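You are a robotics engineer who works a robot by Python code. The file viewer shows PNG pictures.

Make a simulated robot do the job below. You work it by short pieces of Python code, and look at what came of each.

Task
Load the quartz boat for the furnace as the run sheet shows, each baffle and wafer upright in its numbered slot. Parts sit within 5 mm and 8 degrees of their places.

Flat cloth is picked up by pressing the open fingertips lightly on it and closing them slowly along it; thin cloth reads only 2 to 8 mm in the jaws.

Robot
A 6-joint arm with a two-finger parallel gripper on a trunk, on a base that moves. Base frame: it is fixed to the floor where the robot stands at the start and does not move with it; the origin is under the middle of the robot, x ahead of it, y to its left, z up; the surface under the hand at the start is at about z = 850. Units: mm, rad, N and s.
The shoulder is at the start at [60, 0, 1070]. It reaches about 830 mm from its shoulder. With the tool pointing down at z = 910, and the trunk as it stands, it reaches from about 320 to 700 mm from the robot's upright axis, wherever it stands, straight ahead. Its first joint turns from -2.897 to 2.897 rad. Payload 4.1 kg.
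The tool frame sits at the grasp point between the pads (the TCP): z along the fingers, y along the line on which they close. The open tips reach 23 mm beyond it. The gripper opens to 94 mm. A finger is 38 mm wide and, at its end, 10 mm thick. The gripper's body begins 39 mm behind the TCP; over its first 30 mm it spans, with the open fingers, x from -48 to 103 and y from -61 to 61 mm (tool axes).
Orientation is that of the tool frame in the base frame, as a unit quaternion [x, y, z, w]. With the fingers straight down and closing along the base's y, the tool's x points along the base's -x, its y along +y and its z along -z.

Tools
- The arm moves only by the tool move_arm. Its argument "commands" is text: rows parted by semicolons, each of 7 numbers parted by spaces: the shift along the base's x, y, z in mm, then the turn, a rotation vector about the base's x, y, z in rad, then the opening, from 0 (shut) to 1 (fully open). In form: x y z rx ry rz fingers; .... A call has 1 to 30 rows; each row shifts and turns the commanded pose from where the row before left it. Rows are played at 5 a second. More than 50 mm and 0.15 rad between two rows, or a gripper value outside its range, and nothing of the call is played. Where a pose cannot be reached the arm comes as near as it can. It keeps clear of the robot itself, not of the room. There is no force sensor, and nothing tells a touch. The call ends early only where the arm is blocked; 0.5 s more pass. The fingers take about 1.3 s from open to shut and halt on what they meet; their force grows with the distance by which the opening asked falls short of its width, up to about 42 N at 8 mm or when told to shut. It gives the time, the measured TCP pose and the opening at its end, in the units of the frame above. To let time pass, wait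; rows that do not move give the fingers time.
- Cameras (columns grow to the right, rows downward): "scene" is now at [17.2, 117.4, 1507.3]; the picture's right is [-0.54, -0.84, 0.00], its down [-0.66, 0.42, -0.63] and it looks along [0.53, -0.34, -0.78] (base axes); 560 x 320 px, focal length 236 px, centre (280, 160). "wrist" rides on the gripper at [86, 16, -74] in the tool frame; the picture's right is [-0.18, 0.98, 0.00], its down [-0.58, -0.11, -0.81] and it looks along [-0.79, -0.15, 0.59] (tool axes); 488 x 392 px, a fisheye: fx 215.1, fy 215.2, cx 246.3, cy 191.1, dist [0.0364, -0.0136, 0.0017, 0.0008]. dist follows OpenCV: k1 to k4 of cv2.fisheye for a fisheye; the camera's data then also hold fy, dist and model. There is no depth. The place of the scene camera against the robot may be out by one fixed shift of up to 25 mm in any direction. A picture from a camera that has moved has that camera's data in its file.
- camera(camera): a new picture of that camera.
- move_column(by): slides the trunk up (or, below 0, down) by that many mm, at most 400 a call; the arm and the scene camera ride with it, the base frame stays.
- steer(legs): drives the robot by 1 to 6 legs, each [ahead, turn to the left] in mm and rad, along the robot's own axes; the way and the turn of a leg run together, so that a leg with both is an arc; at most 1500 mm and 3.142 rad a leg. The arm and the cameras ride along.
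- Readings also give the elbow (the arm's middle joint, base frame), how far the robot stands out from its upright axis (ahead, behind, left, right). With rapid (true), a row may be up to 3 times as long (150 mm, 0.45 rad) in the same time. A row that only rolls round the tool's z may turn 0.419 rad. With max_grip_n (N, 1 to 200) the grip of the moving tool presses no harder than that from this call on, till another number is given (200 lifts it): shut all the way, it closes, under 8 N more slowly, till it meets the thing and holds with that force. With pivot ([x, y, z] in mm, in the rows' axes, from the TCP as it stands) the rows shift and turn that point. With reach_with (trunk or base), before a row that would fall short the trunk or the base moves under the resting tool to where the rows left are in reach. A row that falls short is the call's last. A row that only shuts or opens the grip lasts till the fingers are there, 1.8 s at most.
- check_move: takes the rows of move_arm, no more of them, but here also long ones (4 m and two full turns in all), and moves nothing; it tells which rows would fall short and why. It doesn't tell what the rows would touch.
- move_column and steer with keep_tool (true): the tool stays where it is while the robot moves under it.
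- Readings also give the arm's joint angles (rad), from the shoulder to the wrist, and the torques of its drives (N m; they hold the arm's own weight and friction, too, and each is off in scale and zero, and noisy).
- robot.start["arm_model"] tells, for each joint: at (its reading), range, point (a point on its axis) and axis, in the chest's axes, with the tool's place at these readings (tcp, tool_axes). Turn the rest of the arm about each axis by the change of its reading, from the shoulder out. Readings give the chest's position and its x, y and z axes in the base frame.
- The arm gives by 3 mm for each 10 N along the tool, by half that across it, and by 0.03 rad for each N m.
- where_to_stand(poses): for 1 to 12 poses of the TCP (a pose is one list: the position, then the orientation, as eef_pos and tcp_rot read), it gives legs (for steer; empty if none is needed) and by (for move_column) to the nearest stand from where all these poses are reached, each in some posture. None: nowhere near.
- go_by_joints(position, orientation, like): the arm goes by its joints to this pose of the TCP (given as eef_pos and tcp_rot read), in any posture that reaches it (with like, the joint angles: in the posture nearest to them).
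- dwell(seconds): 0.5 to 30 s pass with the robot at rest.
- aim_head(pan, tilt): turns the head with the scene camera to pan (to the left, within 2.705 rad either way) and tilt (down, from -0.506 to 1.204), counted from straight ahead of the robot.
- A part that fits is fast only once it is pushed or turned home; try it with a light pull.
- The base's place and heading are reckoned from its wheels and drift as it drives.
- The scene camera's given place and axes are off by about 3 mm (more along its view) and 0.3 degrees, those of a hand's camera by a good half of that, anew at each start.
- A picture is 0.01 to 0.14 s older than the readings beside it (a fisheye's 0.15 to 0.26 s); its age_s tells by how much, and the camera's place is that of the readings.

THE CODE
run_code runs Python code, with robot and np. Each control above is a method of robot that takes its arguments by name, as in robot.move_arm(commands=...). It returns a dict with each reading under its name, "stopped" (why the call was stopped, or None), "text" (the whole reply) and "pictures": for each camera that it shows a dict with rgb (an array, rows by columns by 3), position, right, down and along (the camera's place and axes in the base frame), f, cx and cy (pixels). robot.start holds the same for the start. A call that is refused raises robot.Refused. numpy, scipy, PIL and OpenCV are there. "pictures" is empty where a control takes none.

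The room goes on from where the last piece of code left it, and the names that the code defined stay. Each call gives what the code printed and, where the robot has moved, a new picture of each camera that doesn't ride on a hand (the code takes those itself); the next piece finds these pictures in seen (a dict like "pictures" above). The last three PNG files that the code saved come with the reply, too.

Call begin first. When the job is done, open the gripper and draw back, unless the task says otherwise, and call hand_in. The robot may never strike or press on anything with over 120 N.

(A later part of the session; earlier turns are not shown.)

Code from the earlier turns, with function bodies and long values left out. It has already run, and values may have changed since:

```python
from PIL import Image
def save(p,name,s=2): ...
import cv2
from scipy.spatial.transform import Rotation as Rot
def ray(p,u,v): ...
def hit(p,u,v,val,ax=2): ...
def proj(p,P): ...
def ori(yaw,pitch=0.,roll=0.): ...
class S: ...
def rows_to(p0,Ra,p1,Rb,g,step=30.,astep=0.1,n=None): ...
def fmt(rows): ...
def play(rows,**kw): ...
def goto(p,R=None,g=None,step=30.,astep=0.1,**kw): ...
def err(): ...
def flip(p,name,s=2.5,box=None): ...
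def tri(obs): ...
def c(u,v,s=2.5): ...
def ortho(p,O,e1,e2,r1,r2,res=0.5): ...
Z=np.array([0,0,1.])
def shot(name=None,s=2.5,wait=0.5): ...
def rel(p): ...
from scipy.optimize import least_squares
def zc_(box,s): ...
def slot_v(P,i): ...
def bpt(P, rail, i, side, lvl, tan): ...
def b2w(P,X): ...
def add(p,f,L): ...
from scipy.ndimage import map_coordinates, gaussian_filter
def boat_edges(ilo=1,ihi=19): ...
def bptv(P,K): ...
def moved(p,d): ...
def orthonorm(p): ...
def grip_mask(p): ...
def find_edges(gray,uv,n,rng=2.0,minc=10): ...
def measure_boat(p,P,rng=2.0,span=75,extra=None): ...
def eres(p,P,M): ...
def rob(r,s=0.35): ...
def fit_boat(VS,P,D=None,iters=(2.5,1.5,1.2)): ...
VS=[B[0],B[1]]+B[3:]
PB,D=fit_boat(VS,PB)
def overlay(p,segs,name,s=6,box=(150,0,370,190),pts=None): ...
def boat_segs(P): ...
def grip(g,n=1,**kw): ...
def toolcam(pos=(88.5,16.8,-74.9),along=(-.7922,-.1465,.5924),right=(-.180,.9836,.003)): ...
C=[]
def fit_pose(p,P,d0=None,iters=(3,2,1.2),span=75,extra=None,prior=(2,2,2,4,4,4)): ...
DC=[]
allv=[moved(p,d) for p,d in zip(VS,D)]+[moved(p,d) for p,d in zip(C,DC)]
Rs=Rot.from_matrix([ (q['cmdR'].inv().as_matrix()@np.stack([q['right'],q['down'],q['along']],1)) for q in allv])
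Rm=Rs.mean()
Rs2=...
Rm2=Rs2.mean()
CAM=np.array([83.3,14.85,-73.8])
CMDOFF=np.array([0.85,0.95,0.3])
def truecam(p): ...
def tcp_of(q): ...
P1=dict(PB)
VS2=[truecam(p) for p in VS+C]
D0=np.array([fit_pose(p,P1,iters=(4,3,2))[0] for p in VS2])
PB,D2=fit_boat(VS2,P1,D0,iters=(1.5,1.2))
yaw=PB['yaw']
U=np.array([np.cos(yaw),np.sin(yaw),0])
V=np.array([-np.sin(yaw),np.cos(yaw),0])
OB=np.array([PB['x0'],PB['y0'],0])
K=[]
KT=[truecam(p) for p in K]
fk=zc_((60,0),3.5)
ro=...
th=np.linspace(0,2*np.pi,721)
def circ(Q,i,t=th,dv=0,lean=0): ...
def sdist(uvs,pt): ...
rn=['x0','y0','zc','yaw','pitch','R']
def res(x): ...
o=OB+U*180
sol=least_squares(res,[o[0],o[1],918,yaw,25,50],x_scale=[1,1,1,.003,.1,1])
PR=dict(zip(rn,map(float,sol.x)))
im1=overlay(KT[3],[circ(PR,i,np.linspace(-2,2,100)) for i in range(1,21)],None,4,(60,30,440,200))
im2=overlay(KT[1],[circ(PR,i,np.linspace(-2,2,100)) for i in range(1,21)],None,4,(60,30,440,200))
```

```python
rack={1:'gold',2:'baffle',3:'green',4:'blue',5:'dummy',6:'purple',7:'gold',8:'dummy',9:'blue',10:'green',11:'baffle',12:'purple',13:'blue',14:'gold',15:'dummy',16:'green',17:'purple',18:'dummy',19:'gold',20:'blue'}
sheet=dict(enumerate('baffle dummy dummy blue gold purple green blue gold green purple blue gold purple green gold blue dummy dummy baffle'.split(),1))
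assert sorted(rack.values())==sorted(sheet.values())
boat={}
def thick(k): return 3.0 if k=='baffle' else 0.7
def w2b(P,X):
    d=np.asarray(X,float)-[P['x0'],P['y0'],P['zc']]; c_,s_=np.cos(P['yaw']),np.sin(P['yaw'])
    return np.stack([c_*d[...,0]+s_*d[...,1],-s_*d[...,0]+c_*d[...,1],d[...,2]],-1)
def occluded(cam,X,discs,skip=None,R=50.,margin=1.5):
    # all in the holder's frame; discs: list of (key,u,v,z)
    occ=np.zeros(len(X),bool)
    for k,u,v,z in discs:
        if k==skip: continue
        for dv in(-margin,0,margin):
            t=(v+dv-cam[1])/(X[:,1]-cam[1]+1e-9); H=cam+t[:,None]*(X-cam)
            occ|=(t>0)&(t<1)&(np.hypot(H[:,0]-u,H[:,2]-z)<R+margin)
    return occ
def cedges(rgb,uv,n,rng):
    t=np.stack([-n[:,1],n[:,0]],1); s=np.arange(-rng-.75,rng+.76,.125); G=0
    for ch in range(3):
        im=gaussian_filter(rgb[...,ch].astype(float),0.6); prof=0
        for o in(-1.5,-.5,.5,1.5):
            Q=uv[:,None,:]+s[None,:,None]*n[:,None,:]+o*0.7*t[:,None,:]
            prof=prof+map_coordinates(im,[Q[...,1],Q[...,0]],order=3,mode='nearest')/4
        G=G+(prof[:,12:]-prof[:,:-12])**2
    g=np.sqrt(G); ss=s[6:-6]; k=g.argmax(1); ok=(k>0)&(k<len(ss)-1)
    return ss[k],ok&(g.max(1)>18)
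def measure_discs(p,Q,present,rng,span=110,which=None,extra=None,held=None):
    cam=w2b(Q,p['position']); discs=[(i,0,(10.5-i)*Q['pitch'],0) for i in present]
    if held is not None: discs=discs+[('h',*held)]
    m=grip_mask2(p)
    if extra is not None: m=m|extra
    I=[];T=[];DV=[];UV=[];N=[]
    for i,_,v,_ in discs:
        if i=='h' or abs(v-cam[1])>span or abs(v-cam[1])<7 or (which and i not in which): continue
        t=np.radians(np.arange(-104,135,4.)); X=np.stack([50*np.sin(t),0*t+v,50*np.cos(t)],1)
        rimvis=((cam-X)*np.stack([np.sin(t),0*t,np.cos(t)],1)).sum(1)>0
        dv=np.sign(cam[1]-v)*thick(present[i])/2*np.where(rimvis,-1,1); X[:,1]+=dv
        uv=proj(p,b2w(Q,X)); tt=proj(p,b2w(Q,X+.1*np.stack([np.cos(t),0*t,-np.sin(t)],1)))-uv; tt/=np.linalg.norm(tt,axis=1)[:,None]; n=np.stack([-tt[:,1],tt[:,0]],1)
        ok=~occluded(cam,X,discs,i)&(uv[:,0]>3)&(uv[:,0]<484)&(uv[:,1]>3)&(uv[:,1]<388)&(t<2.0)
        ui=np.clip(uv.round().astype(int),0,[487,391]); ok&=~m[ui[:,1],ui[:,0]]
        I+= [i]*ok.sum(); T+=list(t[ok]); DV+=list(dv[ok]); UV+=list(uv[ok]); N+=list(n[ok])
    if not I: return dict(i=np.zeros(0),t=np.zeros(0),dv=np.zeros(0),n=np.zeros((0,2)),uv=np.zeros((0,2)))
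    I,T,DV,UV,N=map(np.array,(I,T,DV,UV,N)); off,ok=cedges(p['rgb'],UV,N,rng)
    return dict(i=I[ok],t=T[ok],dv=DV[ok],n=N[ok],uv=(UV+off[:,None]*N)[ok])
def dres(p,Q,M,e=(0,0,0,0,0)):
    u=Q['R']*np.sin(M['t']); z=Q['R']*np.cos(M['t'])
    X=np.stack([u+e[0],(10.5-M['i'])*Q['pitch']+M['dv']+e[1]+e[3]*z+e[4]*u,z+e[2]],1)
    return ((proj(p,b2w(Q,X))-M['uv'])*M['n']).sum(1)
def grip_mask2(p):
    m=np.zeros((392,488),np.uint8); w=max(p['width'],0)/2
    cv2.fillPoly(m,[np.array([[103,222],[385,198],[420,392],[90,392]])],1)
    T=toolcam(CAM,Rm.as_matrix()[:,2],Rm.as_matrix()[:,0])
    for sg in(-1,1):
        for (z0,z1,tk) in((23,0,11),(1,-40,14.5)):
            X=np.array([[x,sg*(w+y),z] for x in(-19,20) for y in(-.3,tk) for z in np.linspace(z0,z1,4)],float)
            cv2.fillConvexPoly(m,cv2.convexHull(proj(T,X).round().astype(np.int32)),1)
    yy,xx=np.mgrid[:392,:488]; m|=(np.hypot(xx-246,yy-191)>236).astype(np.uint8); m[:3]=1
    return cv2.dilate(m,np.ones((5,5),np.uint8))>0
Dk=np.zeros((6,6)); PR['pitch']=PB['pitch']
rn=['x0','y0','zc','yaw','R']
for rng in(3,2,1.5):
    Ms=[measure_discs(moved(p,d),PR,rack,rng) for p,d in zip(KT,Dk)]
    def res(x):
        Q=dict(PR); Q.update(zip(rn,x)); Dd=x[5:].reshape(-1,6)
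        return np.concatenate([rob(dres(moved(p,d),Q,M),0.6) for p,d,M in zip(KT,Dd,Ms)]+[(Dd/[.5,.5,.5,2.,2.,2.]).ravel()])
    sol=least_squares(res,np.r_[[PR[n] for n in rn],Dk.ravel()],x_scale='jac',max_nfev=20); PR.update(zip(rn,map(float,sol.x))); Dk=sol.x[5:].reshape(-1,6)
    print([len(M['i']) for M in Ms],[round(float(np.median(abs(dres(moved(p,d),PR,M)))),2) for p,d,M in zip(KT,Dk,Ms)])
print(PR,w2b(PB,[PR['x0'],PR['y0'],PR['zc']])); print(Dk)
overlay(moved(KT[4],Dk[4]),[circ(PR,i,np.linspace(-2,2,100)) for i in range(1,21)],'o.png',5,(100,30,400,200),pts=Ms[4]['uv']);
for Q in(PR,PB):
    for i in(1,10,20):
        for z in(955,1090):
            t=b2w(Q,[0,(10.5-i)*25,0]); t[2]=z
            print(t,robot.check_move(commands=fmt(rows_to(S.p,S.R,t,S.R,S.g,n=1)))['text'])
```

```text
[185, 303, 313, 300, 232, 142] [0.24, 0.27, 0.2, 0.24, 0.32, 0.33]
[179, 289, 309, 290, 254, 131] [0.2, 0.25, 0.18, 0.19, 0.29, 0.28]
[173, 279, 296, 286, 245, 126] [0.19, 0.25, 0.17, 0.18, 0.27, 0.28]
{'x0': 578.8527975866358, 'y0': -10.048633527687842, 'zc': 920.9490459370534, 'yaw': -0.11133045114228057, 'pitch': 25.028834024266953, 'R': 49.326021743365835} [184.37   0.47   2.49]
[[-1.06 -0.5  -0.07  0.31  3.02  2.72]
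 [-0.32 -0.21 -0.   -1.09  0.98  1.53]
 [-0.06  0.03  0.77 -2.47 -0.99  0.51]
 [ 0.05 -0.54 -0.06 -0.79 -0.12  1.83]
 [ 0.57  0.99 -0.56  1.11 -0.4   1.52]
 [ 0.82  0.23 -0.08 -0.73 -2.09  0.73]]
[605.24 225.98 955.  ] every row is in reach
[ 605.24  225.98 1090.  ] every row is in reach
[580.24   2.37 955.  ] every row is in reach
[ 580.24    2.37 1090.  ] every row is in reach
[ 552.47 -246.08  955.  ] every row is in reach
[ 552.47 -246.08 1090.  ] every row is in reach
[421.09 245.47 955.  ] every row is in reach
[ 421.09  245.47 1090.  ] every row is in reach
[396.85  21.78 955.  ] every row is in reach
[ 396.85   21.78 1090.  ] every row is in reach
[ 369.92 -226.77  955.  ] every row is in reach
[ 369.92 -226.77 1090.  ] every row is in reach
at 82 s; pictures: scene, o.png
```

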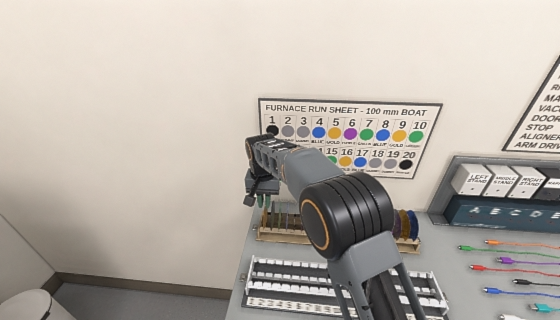

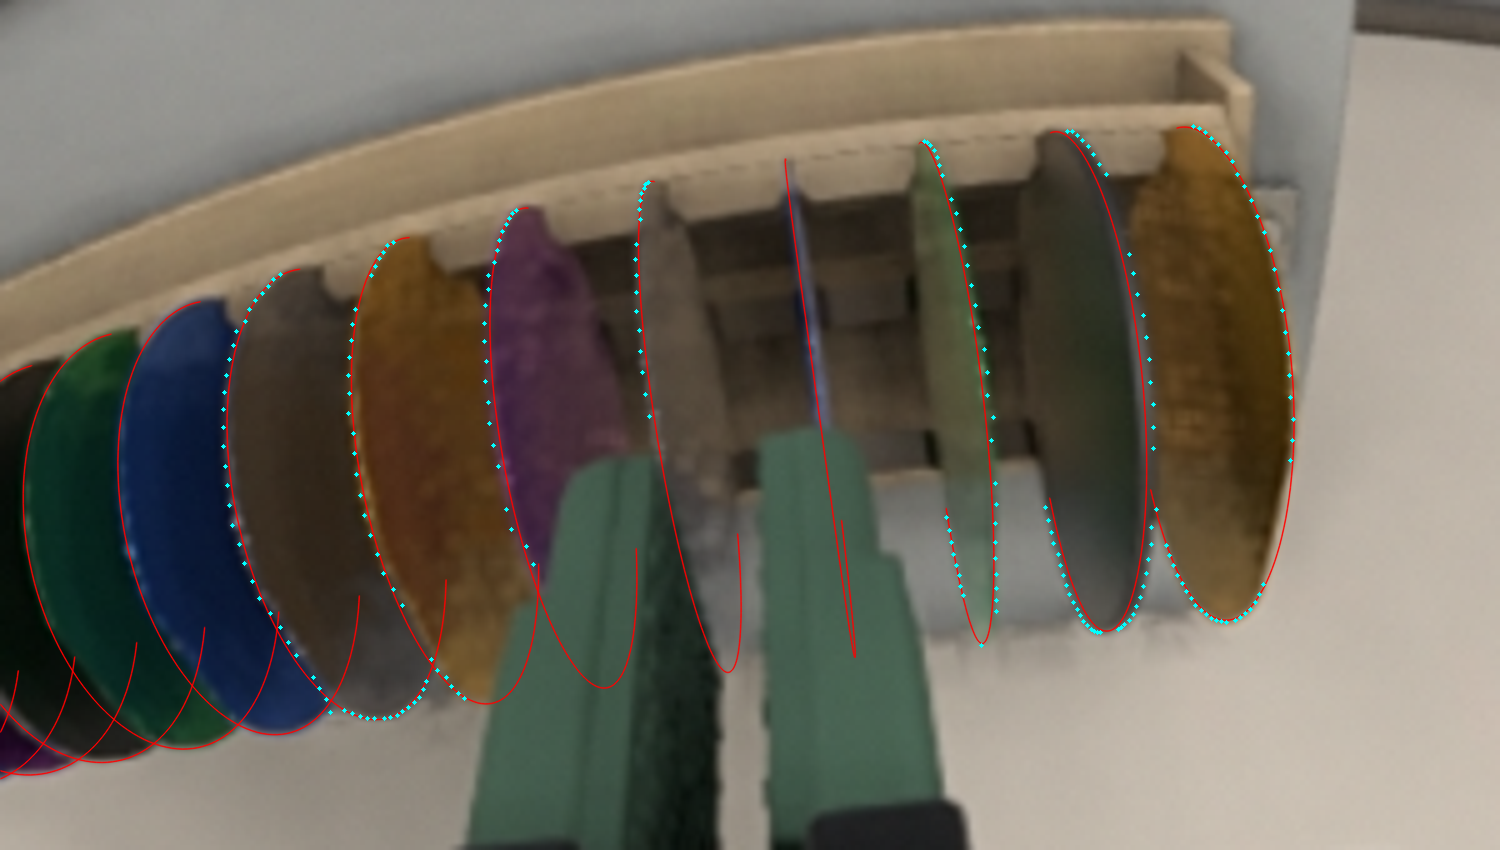

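```python
PR.update(yaw=PB['yaw'],R=50.,zc=919.6); rn=['x0','y0','zc']
for rng in(2.5,1.5):
    Ms=[measure_discs(moved(p,d),PR,rack,rng) for p,d in zip(KT,Dk)]
    def res(x):
        Q=dict(PR); Q.update(zip(rn,x)); Dd=x[3:].reshape(-1,6)
        return np.concatenate([rob(dres(moved(p,d),Q,M),0.6) for p,d,M in zip(KT,Dd,Ms)]+[(Dd/[.5,.5,.5,2.,2.,2.]).ravel()])
    sol=least_squares(res,np.r_[[PR[n] for n in rn],Dk.ravel()],x_scale='jac',max_nfev=20); PR.update(zip(rn,map(float,sol.x))); Dk=sol.x[3:].reshape(-1,6)
print(PR,w2b(PB,[PR['x0'],PR['y0'],PR['zc']])); print(Dk)
RW=ori(yaw-0.003)
def slotpos(Q,i,z):
    t=b2w(Q,[0,(10.5-i)*Q['pitch'],0]); t[2]=z; return t
def fit_pose_discs(p,Q,present,iters=(3,2,1.5),held=None,prior=(.7,.7,.7,2,2,2)):
    d=np.zeros(6)
    for rng in iters:
        M=measure_discs(moved(p,d),Q,present,rng,held=held)
        d=least_squares(lambda x:np.r_[rob(dres(moved(p,x),Q,M),0.6)*0.6,x/prior],d,max_nfev=30).x
    r=dres(moved(p,d),Q,M); return d,M,float(np.median(abs(r))) if len(r) else -1
def uvz(X): return np.array([X@U,X@V,X[2]])
def look_rack(j,name=None):
    p=truecam(shot()); d,M,e=fit_pose_discs(p,PR,rack); q=moved(p,d); t,R=tcp_of(q)
    M1=measure_discs(q,PR,rack,2,which=[j])
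    e1=least_squares(lambda x:np.r_[rob(dres(q,PR,M1,(0,x[0],0,0,0)),0.6),x*.3],[0.]).x[0] if len(M1['i']) else np.nan
    o=uvz(t-slotpos(PR,j,0)); print('rack',j,'tcp(vis) uvz',o,'reading',uvz(p['tcp']-slotpos(PR,j,0)),'cmd',uvz(S.p-slotpos(PR,j,0)),'d',d,len(M['i']),round(e,2),'own disc dv',round(e1,2),len(M1['i']))
    if name: overlay(q,[circ(PR,i,np.linspace(-2,2,100)) for i in rack if abs(i-j)<3],name,5,(130,30,380,230),pts=M1['uv'])
    return o,e1,q
j=2
goto(slotpos(PR,j,1030)-CMDOFF,RW,g=0.11); goto(slotpos(PR,j,1002)-CMDOFF,step=10)
o,e1,q=look_rack(j,'o.png'); print(S.last['width'])
```

```text
{'x0': 579.4420688632799, 'y0': -9.976722042570772, 'zc': 919.7745462514475, 'yaw': -0.10792902751286729, 'pitch': 25.028834024266953, 'R': 50.0} [184.95   0.6    1.32]
[[-0.66 -0.64 -0.07  0.13  1.86  2.78]
 [-0.   -0.35  0.02 -1.75  0.06  3.31]
 [ 0.14  0.11  0.69 -3.23 -1.33  1.66]
 [ 0.03 -0.45 -0.18 -1.08  0.23  2.56]
 [ 0.22  1.01 -0.45  0.99  0.42  2.4 ]
 [ 0.28  0.32  0.   -1.22 -0.58  3.14]]
rack 2 tcp(vis) uvz [  -0.      1.36 1001.68] reading [  -0.16    0.96 1001.2 ] cmd [  -0.74   -1.04 1001.7 ] d [ 0.15  0.68  0.15  0.47 -0.25  0.62] 150 0.27 own disc dv 0.08 26
9.8
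at 84 s; pictures: scene, o.png
```

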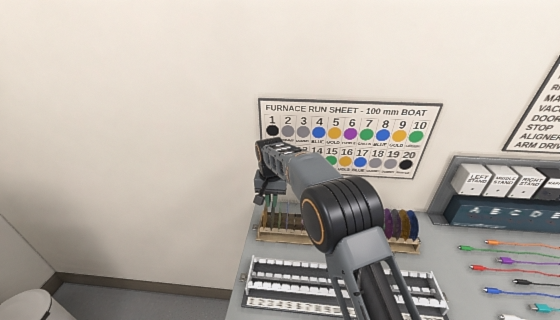

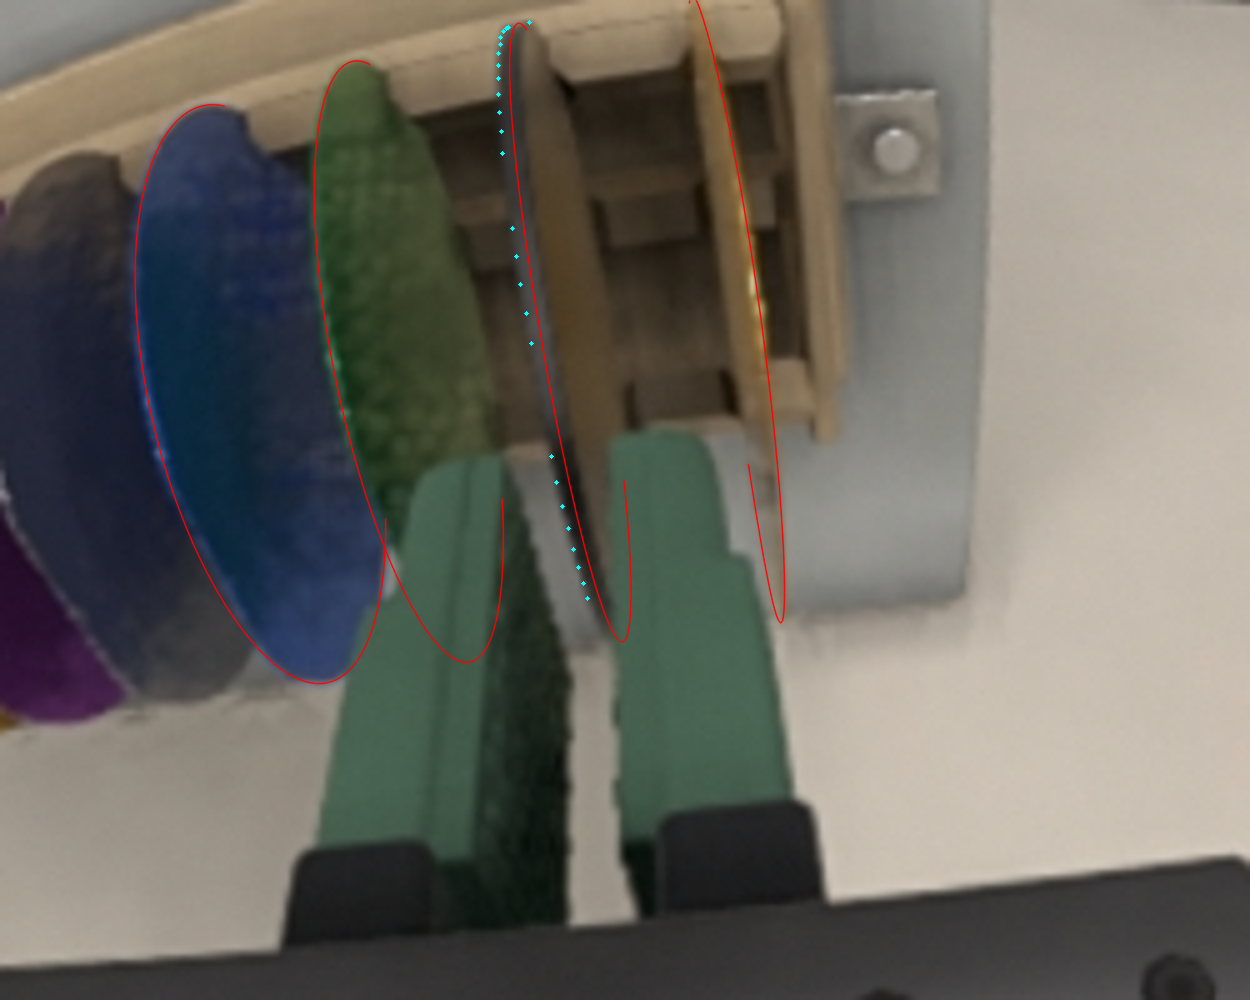

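```python
ZG=958.
t=S.p-V*1.2; goto(t); t[2]=ZG; goto(t,step=6)
o,e1,q=look_rack(j,'o.png'); print(S.last['width'],S.last['joint torques'])
```

```text
rack 2 tcp(vis) uvz [  1.12   0.63 957.84] reading [  2.38  -1.18 957.7 ] cmd [ -0.74  -2.24 958.  ] d [-0.13  1.65 -0.06  0.98  0.21  1.42] 127 0.31 own disc dv 0.02 12
9.8 [-0.01, -19.81, -0.09, -7.12, 0.08, -0.06, -0.01]
at 87 s; pictures: scene, o.png
```

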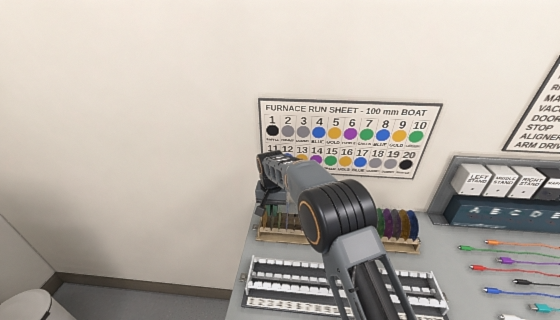

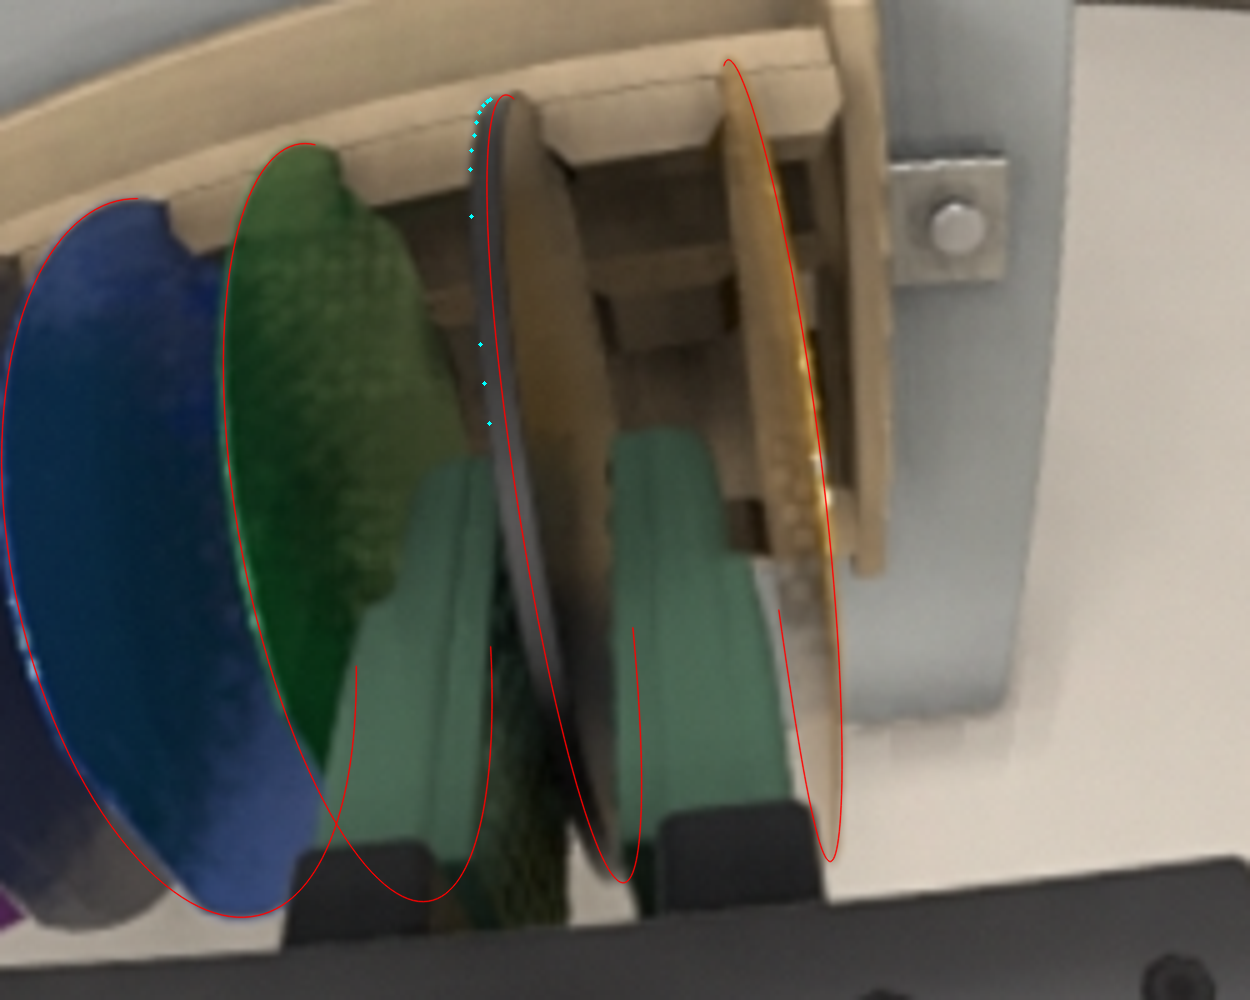

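```python
goto(S.p-V*0.7)
o,e1,q=look_rack(j)
r=grip(0.0,max_grip_n=12); print(r['text'])
o,e1,q=look_rack(j,'o.png'); print(S.last['width'],S.last['joint torques'])
```

```text
rack 2 tcp(vis) uvz [  0.36  -0.22 957.31] reading [  0.97  -0.23 958.  ] cmd [ -0.74  -2.94 958.  ] d [-0.14  0.54 -0.75  0.13  0.68  1.82] 111 0.31 own disc dv 0.13 11
time: 89.7
eef_pos: [603.4, 201.2, 957.8]
tcp_rot: [0.054, 0.999, 0.0, 0.002]
width: 3.0
joint angles: [-0.354, 0.852, 0.0, 1.169, 0.0, 1.117, 0.463]
joint torques: [1.21, -19.8, 0.01, -6.62, -0.14, 0.08, 0.0]
elbow: [302.0, 89.7, 1248.7]
joints allow a turn about the tool's z of: [2.443, -3.316]
trunk travel left (down, up): [-500.0, 90.0]
robot x, y, heading: [3.5, 0.6, 0.008]
stands out: [652.0, 255.0, 277.0, 268.0]
chest position: [1.2, 0.4, 1070.7]
chest axes: [[1.0, 0.0002, 0.0], [-0.0002, 1.0, -0.0003], [0.0, 0.0003, 1.0]]
head pan, tilt: [-0.002, 0.599]
rack 2 tcp(vis) uvz [  0.65  -0.29 957.17] reading [  1.08  -0.32 957.8 ] cmd [ -0.74  -2.94 958.  ] d [ 0.08  0.53 -0.77  1.01  0.39  0.65] 131 0.32 own disc dv -0.14 11
3.0 [0.81, -19.78, 0.23, -7.04, -0.19, 0.15, 0.06]
at 90 s; pictures: scene, o.png
```

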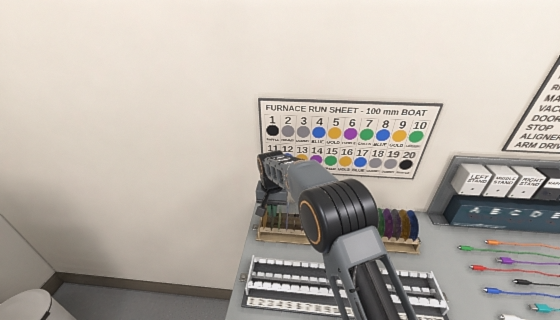

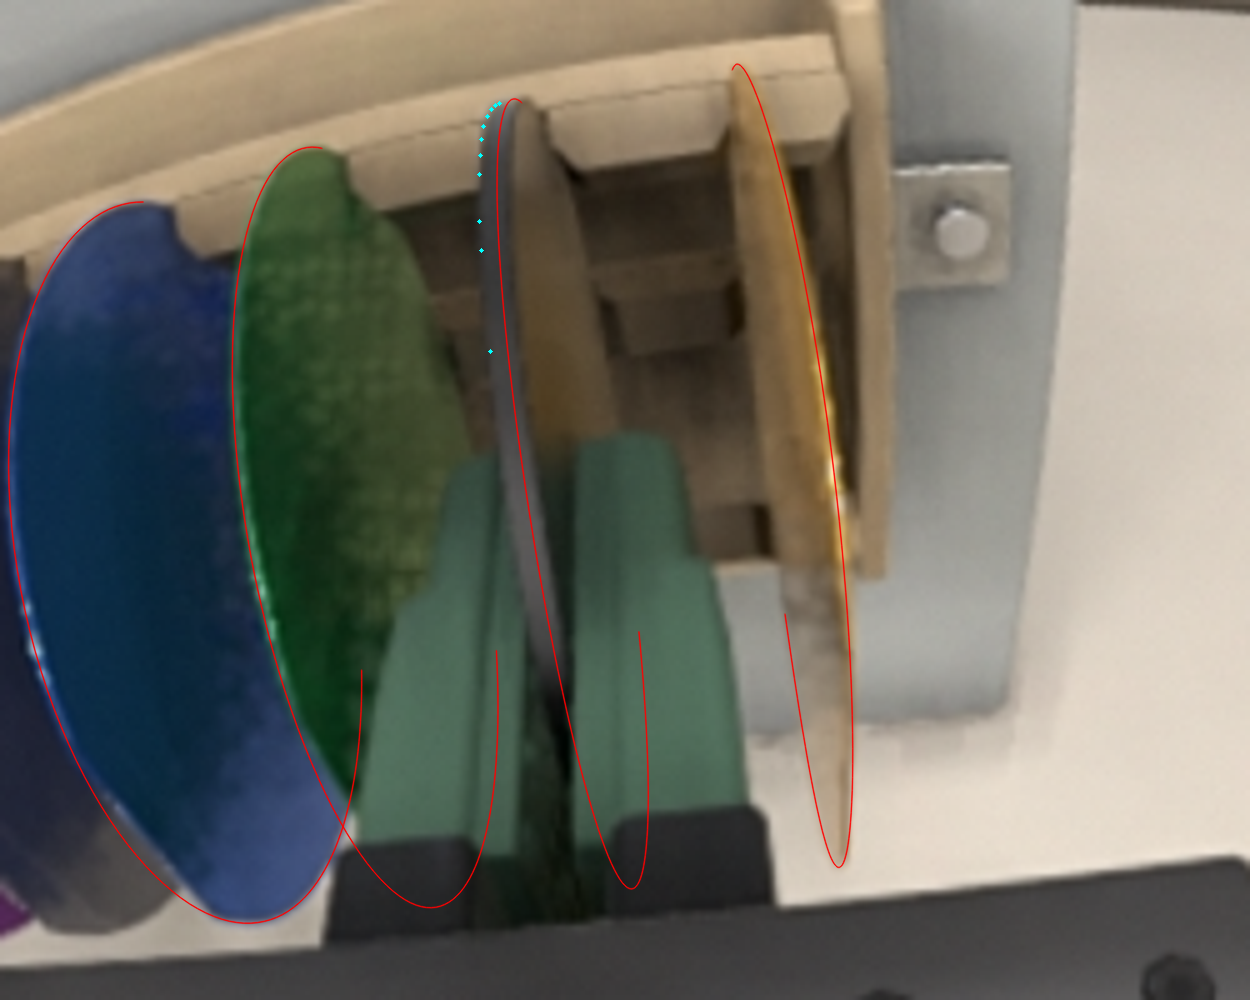

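```python
def vrows(dzs,g): return [[0,0,dz,0,0,0,g] for dz in dzs]
ZH=1085.
def lift():
    dz=[1,2,2,3,3,4,5,6,8,10,12,14]; rest=ZH-S.p[2]-sum(dz); dz+= [rest/4]*4
    return play(vrows(dz,S.g))
lift(); held=rack.pop(j)
p=truecam(shot()); print(err())
TC=toolcam(CAM,Rm.as_matrix()[:,2],Rm.as_matrix()[:,0]); 
def incirc(x,z,y=0,t=np.linspace(0,2*np.pi,200)): return np.stack([x+50*np.sin(t),0*t+y,z+50*np.cos(t)],1)
q=dict(TC); q['rgb']=p['rgb']
overlay(q,[incirc(0.6,37.5,1.5),incirc(0.6,37.5,-1.5)],'o.png',5,(130,30,380,230));
flip(p,'w.png')
```

```text
(array([ 0.7 ,  2.31, -1.4 ]), array([-2.11, -1.89,  0.82]), 3.0)
at 94 s; pictures: scene, o.png, w.png
```

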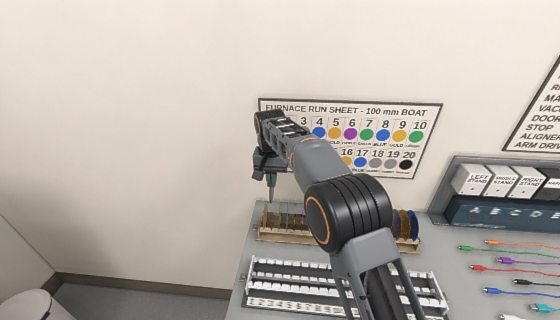

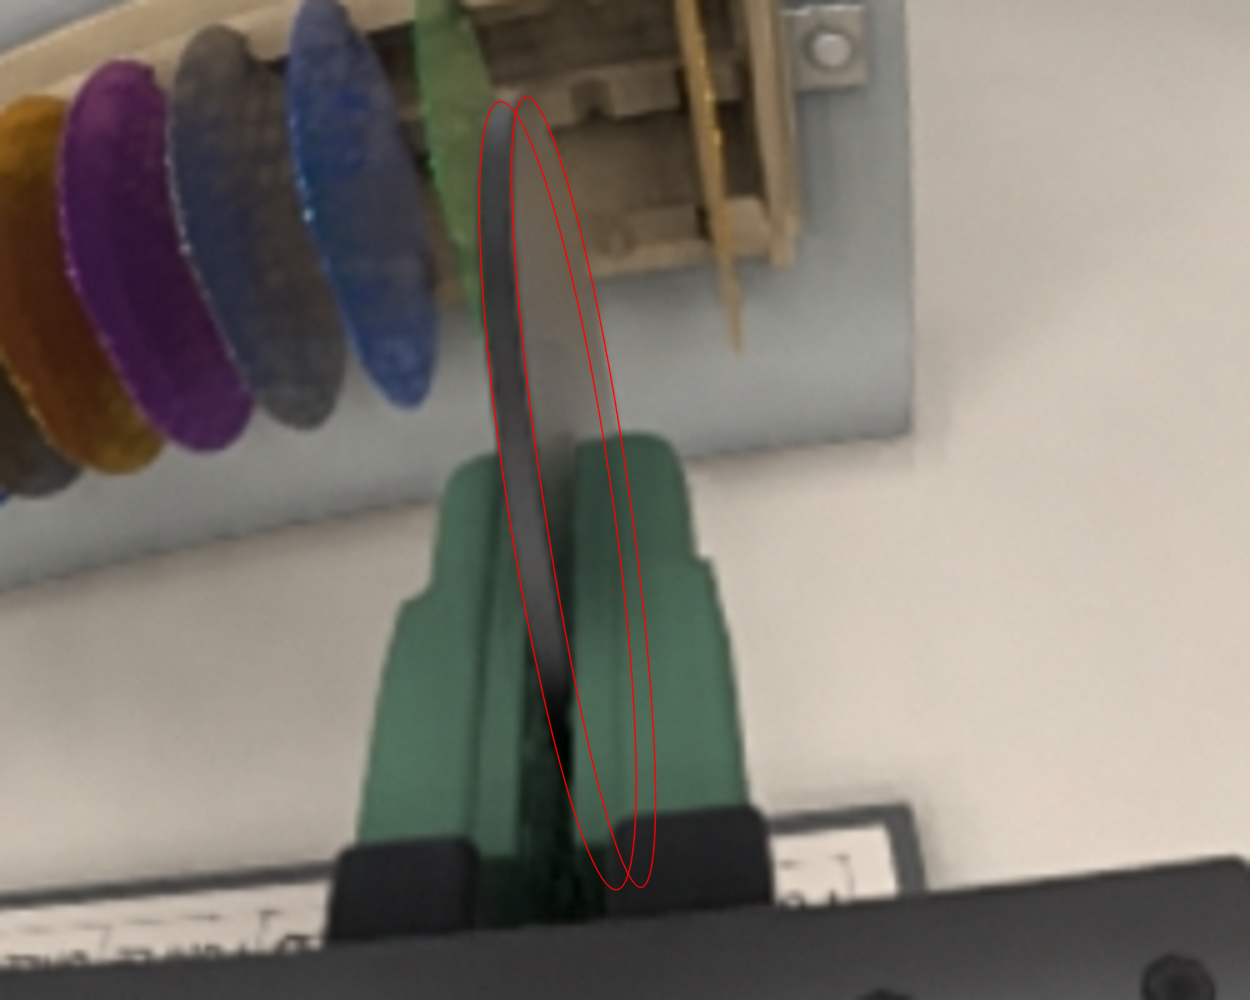

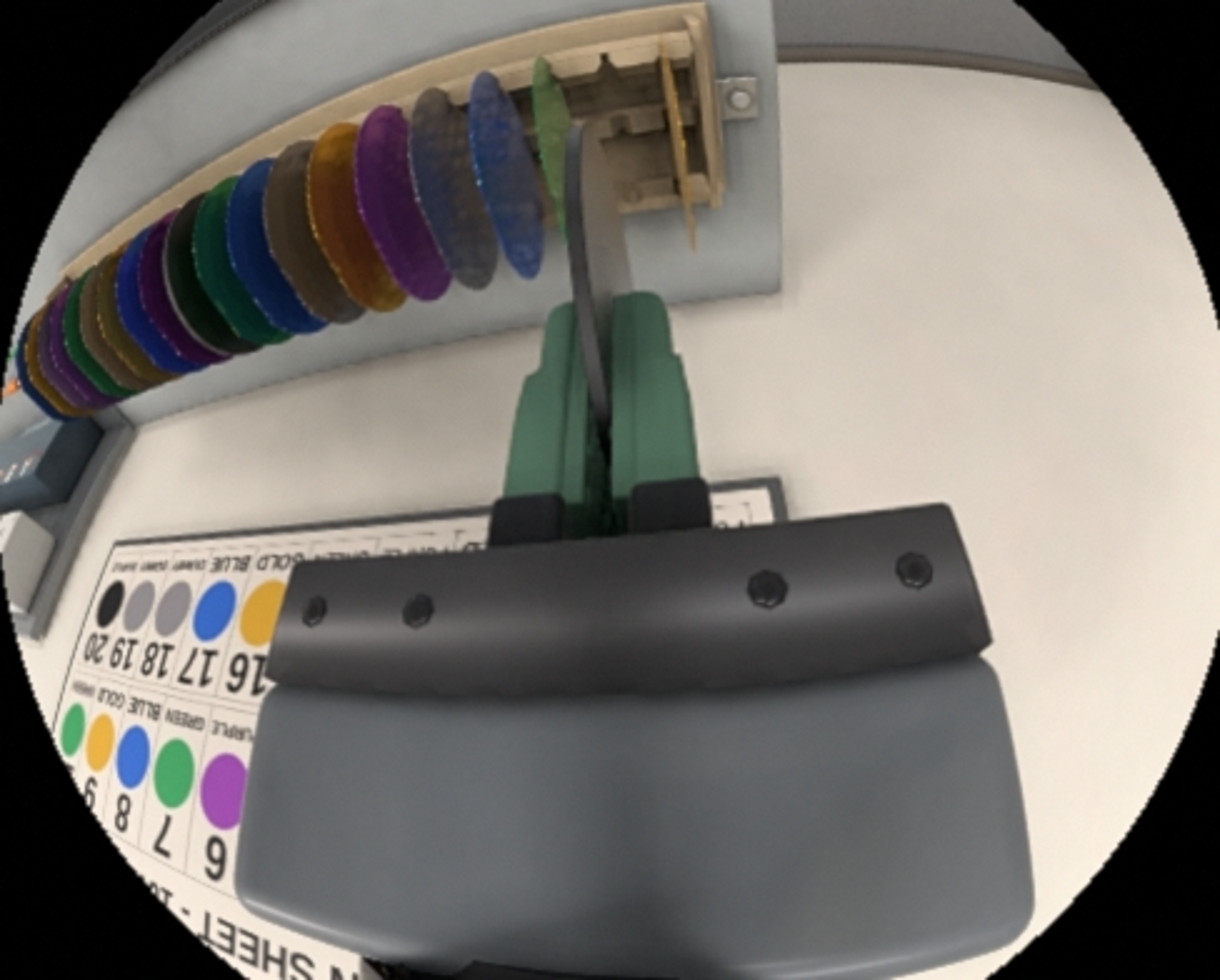

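```python
def measure_boat2(p,P,rng,discs,span=90):
    cam=w2b(P,p['position']); ic=10.5-cam[1]/25; E=boat_edges(int(np.floor(ic-span/25)),int(np.floor(ic+span/25)))
    Ka,Kb,Kc,Kd=[np.array([e[j] for e in E]) for j in range(4)]; f=np.array([e[4] for e in E])[:,None]
    Xa,Xb=b2w(P,bptv(P,Ka)),b2w(P,bptv(P,Kb)); Xi=b2w(P,(bptv(P,Kc)+bptv(P,Kd))/2); X=Xa+(Xb-Xa)*f
    uv=proj(p,X); t=proj(p,X+(Xb-Xa)*.01)-uv; t/=np.linalg.norm(t,axis=1)[:,None]; n=np.stack([-t[:,1],t[:,0]],1)
    n*=np.sign(((proj(p,Xi)-uv)*n).sum(1))[:,None]
    gray=gaussian_filter(p['rgb'].astype(float).mean(2),0.5); m=grip_mask2(p)
    ok=(uv[:,0]>3)&(uv[:,0]<484)&(uv[:,1]>3)&(uv[:,1]<388)
    ui=np.clip(uv.round().astype(int),0,[487,391]); ok&=~m[ui[:,1],ui[:,0]]
    ok&=~occluded(cam,w2b(P,X),discs,margin=2.3)
    off,ok2=find_edges(gray,uv,n,rng,minc=8); ok&=ok2
    return dict(Ka=Ka[ok],Kb=Kb[ok],f=f[ok],n=n[ok],uv=(uv+off[:,None]*n)[ok])
ZB=1.2   # disc centre above the boat model's origin
def look_boat(i,name=None,hold=True,quiet=False):
    p=truecam(shot()); d=np.zeros(6); prior=np.array([1,1,1,2,2,2.])
    for rng in(4,2.5,1.5,1.2):
        q=moved(p,d); t,R=tcp_of(q)
        discs=[(k,0,(10.5-k)*PB['pitch'],ZB) for k in boat]
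        if hold: discs.append(('h',*w2b(PB,t+R.apply(S.inh))))
        M=measure_boat2(q,PB,rng,discs)
        d=least_squares(lambda x:np.r_[rob(eres(moved(p,x),PB,M),0.35*max(1,rng-1)),x/prior],d,max_nfev=30).x
    q=moved(p,d); t,R=tcp_of(q); e=float(np.median(abs(eres(q,PB,M))))
    o=w2b(PB,t+R.apply(S.inh))-[0,(10.5-i)*PB['pitch'],ZB]
    tilt=(R*ori(PB['yaw']).inv()).as_rotvec()*1000
    if not quiet: print('boat',i,'disc offset uvz',o,'tilt',tilt.round(0),'d',d.round(1),len(M['f']),round(e,2),'w',p['width'])
    if name:
        segs=[]
        if hold: segs=[t+R.apply(incirc(S.inh[0],S.inh[2],S.inh[1]))]
        for rail in(-1,0,1):
            for sd in(-1,1): segs.append(b2w(PB,bptv(PB,[(rail,i,sd,l,-1) for l in(0,1,2)])))
        overlay(q,segs,name,5,(130,10,380,210),pts=M['uv'])
    return o,q,len(M['f']),e
S.inh=np.array([0.6,0,37.5])
i=1
goto(slotpos(PB,i,ZH)-CMDOFF,RW,step=30); goto(slotpos(PB,i,985)-CMDOFF,step=15)
o,q,n,e=look_boat(i,'o.png')
```

```text
boat 1 disc offset uvz [ 0.7   0.64 27.42] tilt [ 0. -1. -2.] d [ 0.7  0.2  0.2  0.2 -0.7  1. ] 53 0.14 w 3.0
at 98 s; pictures: scene, o.png
```

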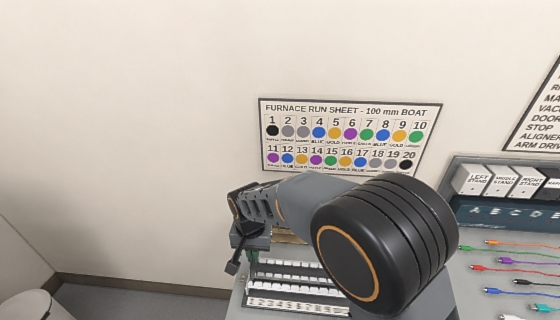

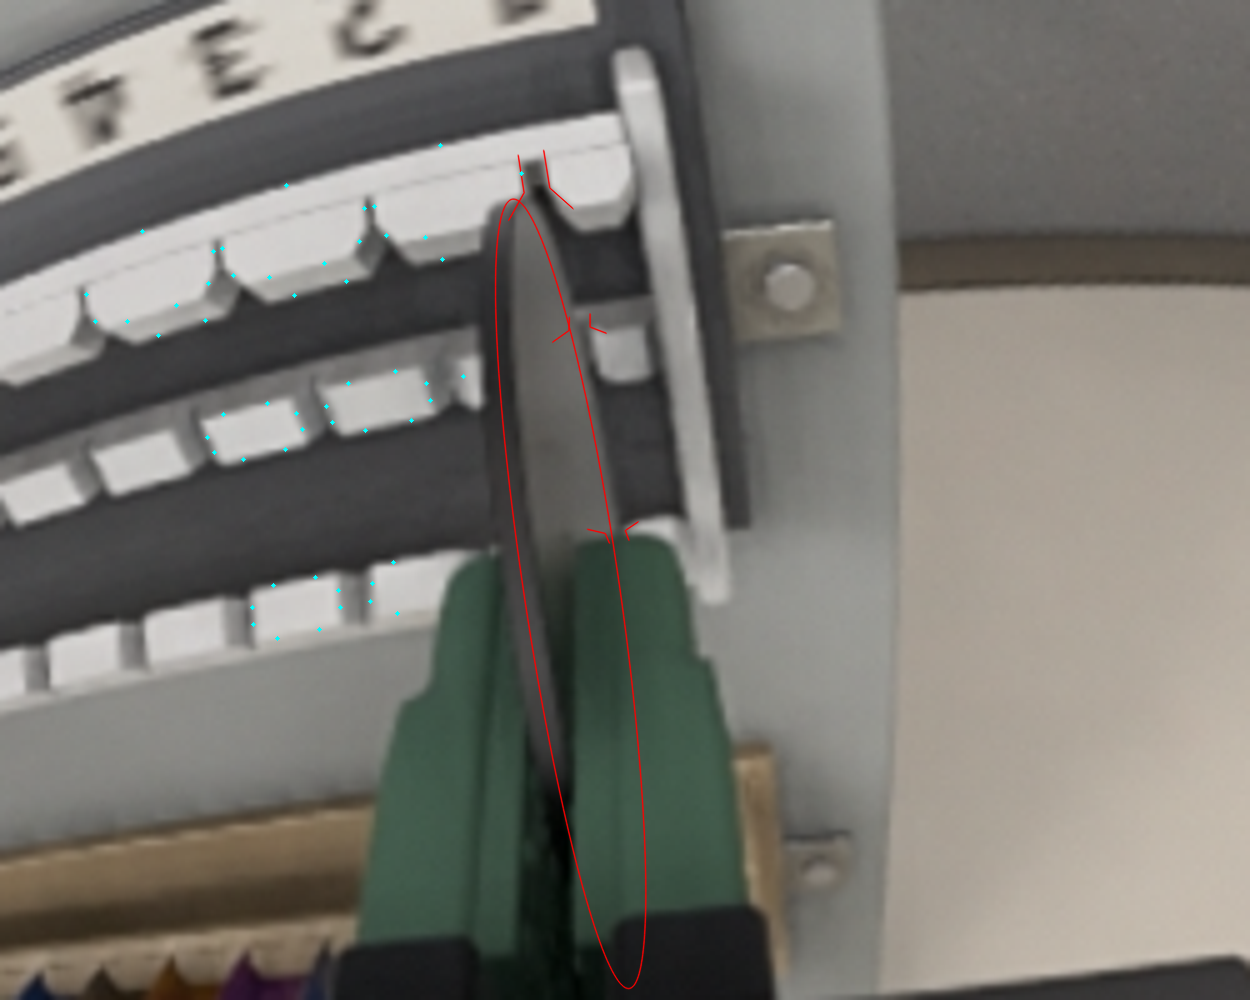

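```python
def step_to(o,h,step=3.,gain=1.0):
    goto(S.p-gain*(U*o[0]+V*o[1])+Z*(h-o[2]),step=step)
step_to(o,18); o,q,n,e=look_boat(i)
step_to(o,10,2,0.7); o,q,n,e=look_boat(i,'o1.png'); print(S.last['joint torques'])
if abs(o[1])<0.8:
    step_to(o,3,1.5,0.7); o,q,n,e=look_boat(i,'o.png'); print(S.last['joint torques'])
```

```text
boat 1 disc offset uvz [-0.38  0.87 18.05] tilt [-0. -1. -2.] d [ 0.4  0.1  0.5 -0.  -0.6  0.9] 49 0.13 w 3.0
boat 1 disc offset uvz [-0.31  0.21 10.58] tilt [ 0. -1. -2.] d [ 0.8  0.3  0.1  0.4 -0.5  0.9] 49 0.12 w 3.0
[-0.08, -13.97, -0.26, -6.93, 0.09, -0.02, -0.02]
boat 1 disc offset uvz [-0.48  0.04  2.35] tilt [ 1. -1. -2.] d [ 0.5  1.  -0.1  0.7 -0.8  0.6] 49 0.13 w 3.0
[0.09, -14.52, 0.3, -6.53, 0.09, -0.03, -0.09]
at 104 s; pictures: scene, o1.png, o.png
```

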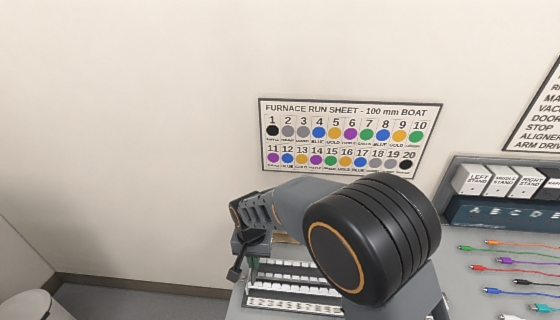

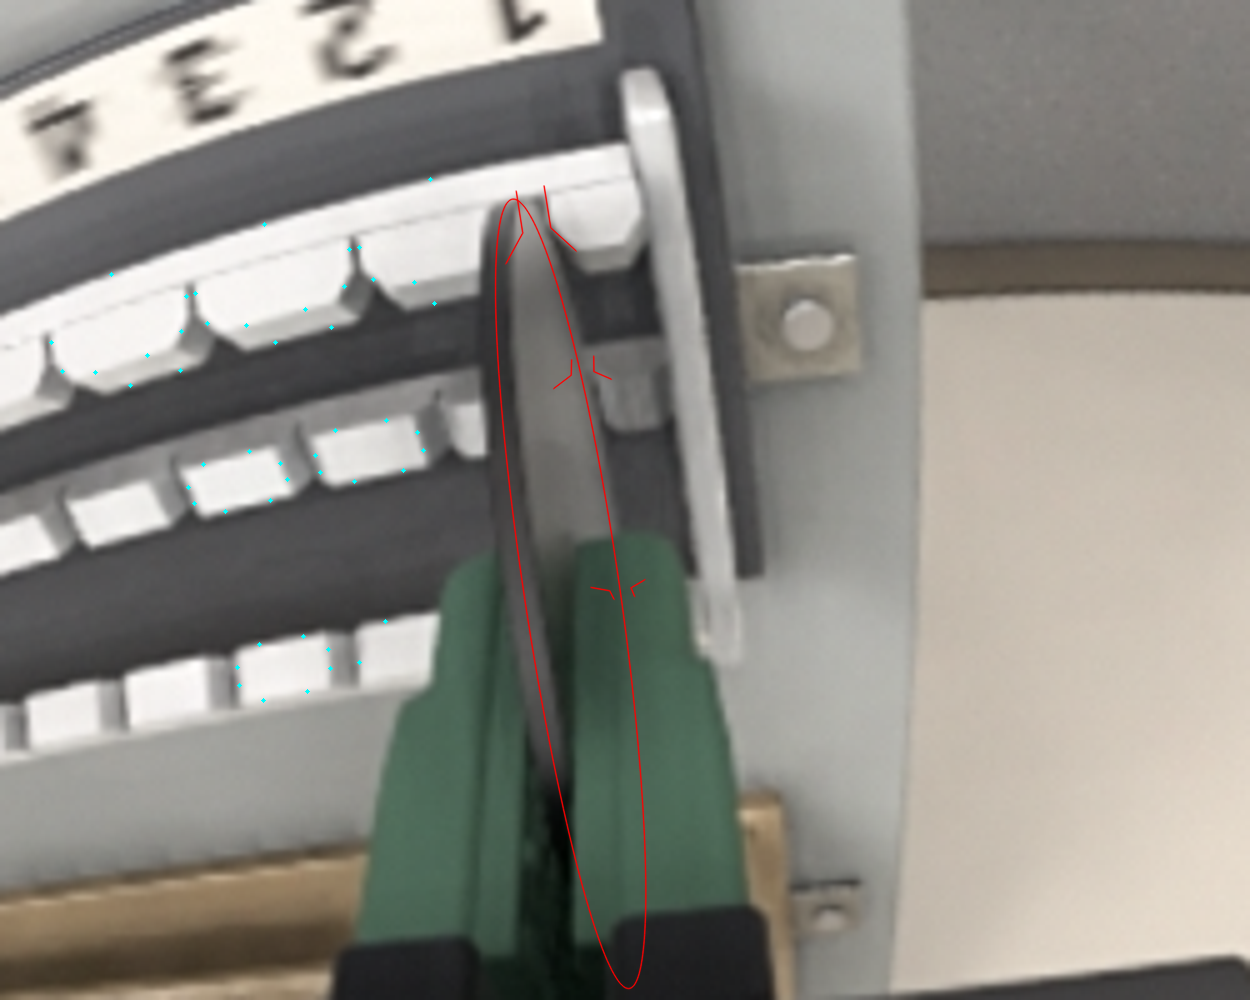

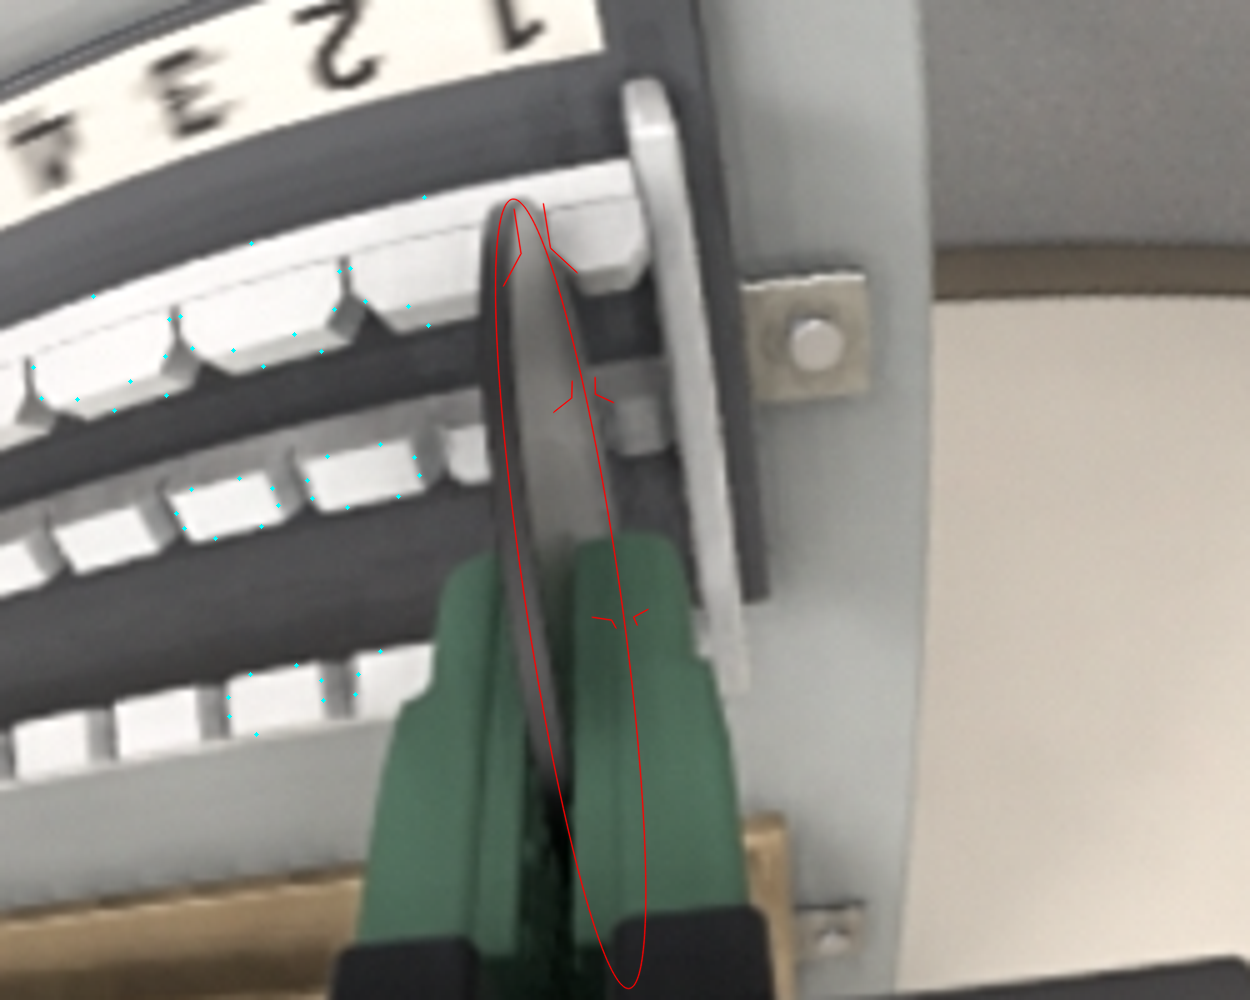

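```python
def inhand(p,kind,c0,iters=(3,2,1.5),lean=0.):
    # disc centre in the tool frame from its silhouette
    c_=np.array(c0,float); m=grip_mask2(p); tk=thick(kind)/2
    for rng in iters:
        t=np.radians(np.arange(-60,130,2.)); nr=np.stack([np.sin(t),0*t,np.cos(t)],1); X=c_+50*nr
        dv=np.where(((CAM-X)*nr).sum(1)>0,-tk,tk); X[:,1]+=dv
        uv=proj(TC,X); tt=proj(TC,X+.1*np.stack([np.cos(t),0*t,-np.sin(t)],1))-uv; tt/=np.linalg.norm(tt,axis=1)[:,None]; n=np.stack([-tt[:,1],tt[:,0]],1)
        ui=uv.round().astype(int); ok=~m[ui[:,1],ui[:,0]]
        off,ok2=cedges(p['rgb'],uv,n,rng); ok&=ok2; uvm=uv+off[:,None]*n
        f=lambda x:((proj(TC,(x+50*nr+dv[:,None]*[0,1,0])[ok])-uvm[ok])*n[ok]).sum(1)
        c_=least_squares(lambda x:np.r_[rob(f(x),0.5),(x-c0)/[1.,1.,1.5]],c_).x
    return c_,int(ok.sum()),round(float(np.median(abs(f(c_)))),2)
print(inhand(q,held,S.inh))
step_to(o,0.6,1.0,0.7); o,q,n,e=look_boat(i); print(S.last['joint torques'],inhand(q,held,S.inh))
grip(0.10); boat[i]=held
o,q2,n,e=look_boat(i,'o.png'); print(inhand(q2,held,S.inh))
```

```text
(array([ 0.35, -0.17, 37.74]), 64, 0.12)
boat 1 disc offset uvz [0.1  0.39 0.97] tilt [ 1. -1. -3.] d [ 0.9  1.  -0.1  0.8 -1.1  0.4] 49 0.14 w 3.0
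[-0.49, -13.9, -0.15, -5.11, 0.28, 0.16, -0.02] (array([ 0.34, -0.17, 37.66]), 60, 0.12)
boat 1 disc offset uvz [-0.4   0.25  0.09] tilt [ 0.  1. -2.] d [-0.1  0.1 -0.5  0.5  0.6  0.8] 48 0.11 w 9.4
(array([-0.76, -0.24, 38.92]), 60, 0.23)
at 106 s; pictures: scene, o.png
```

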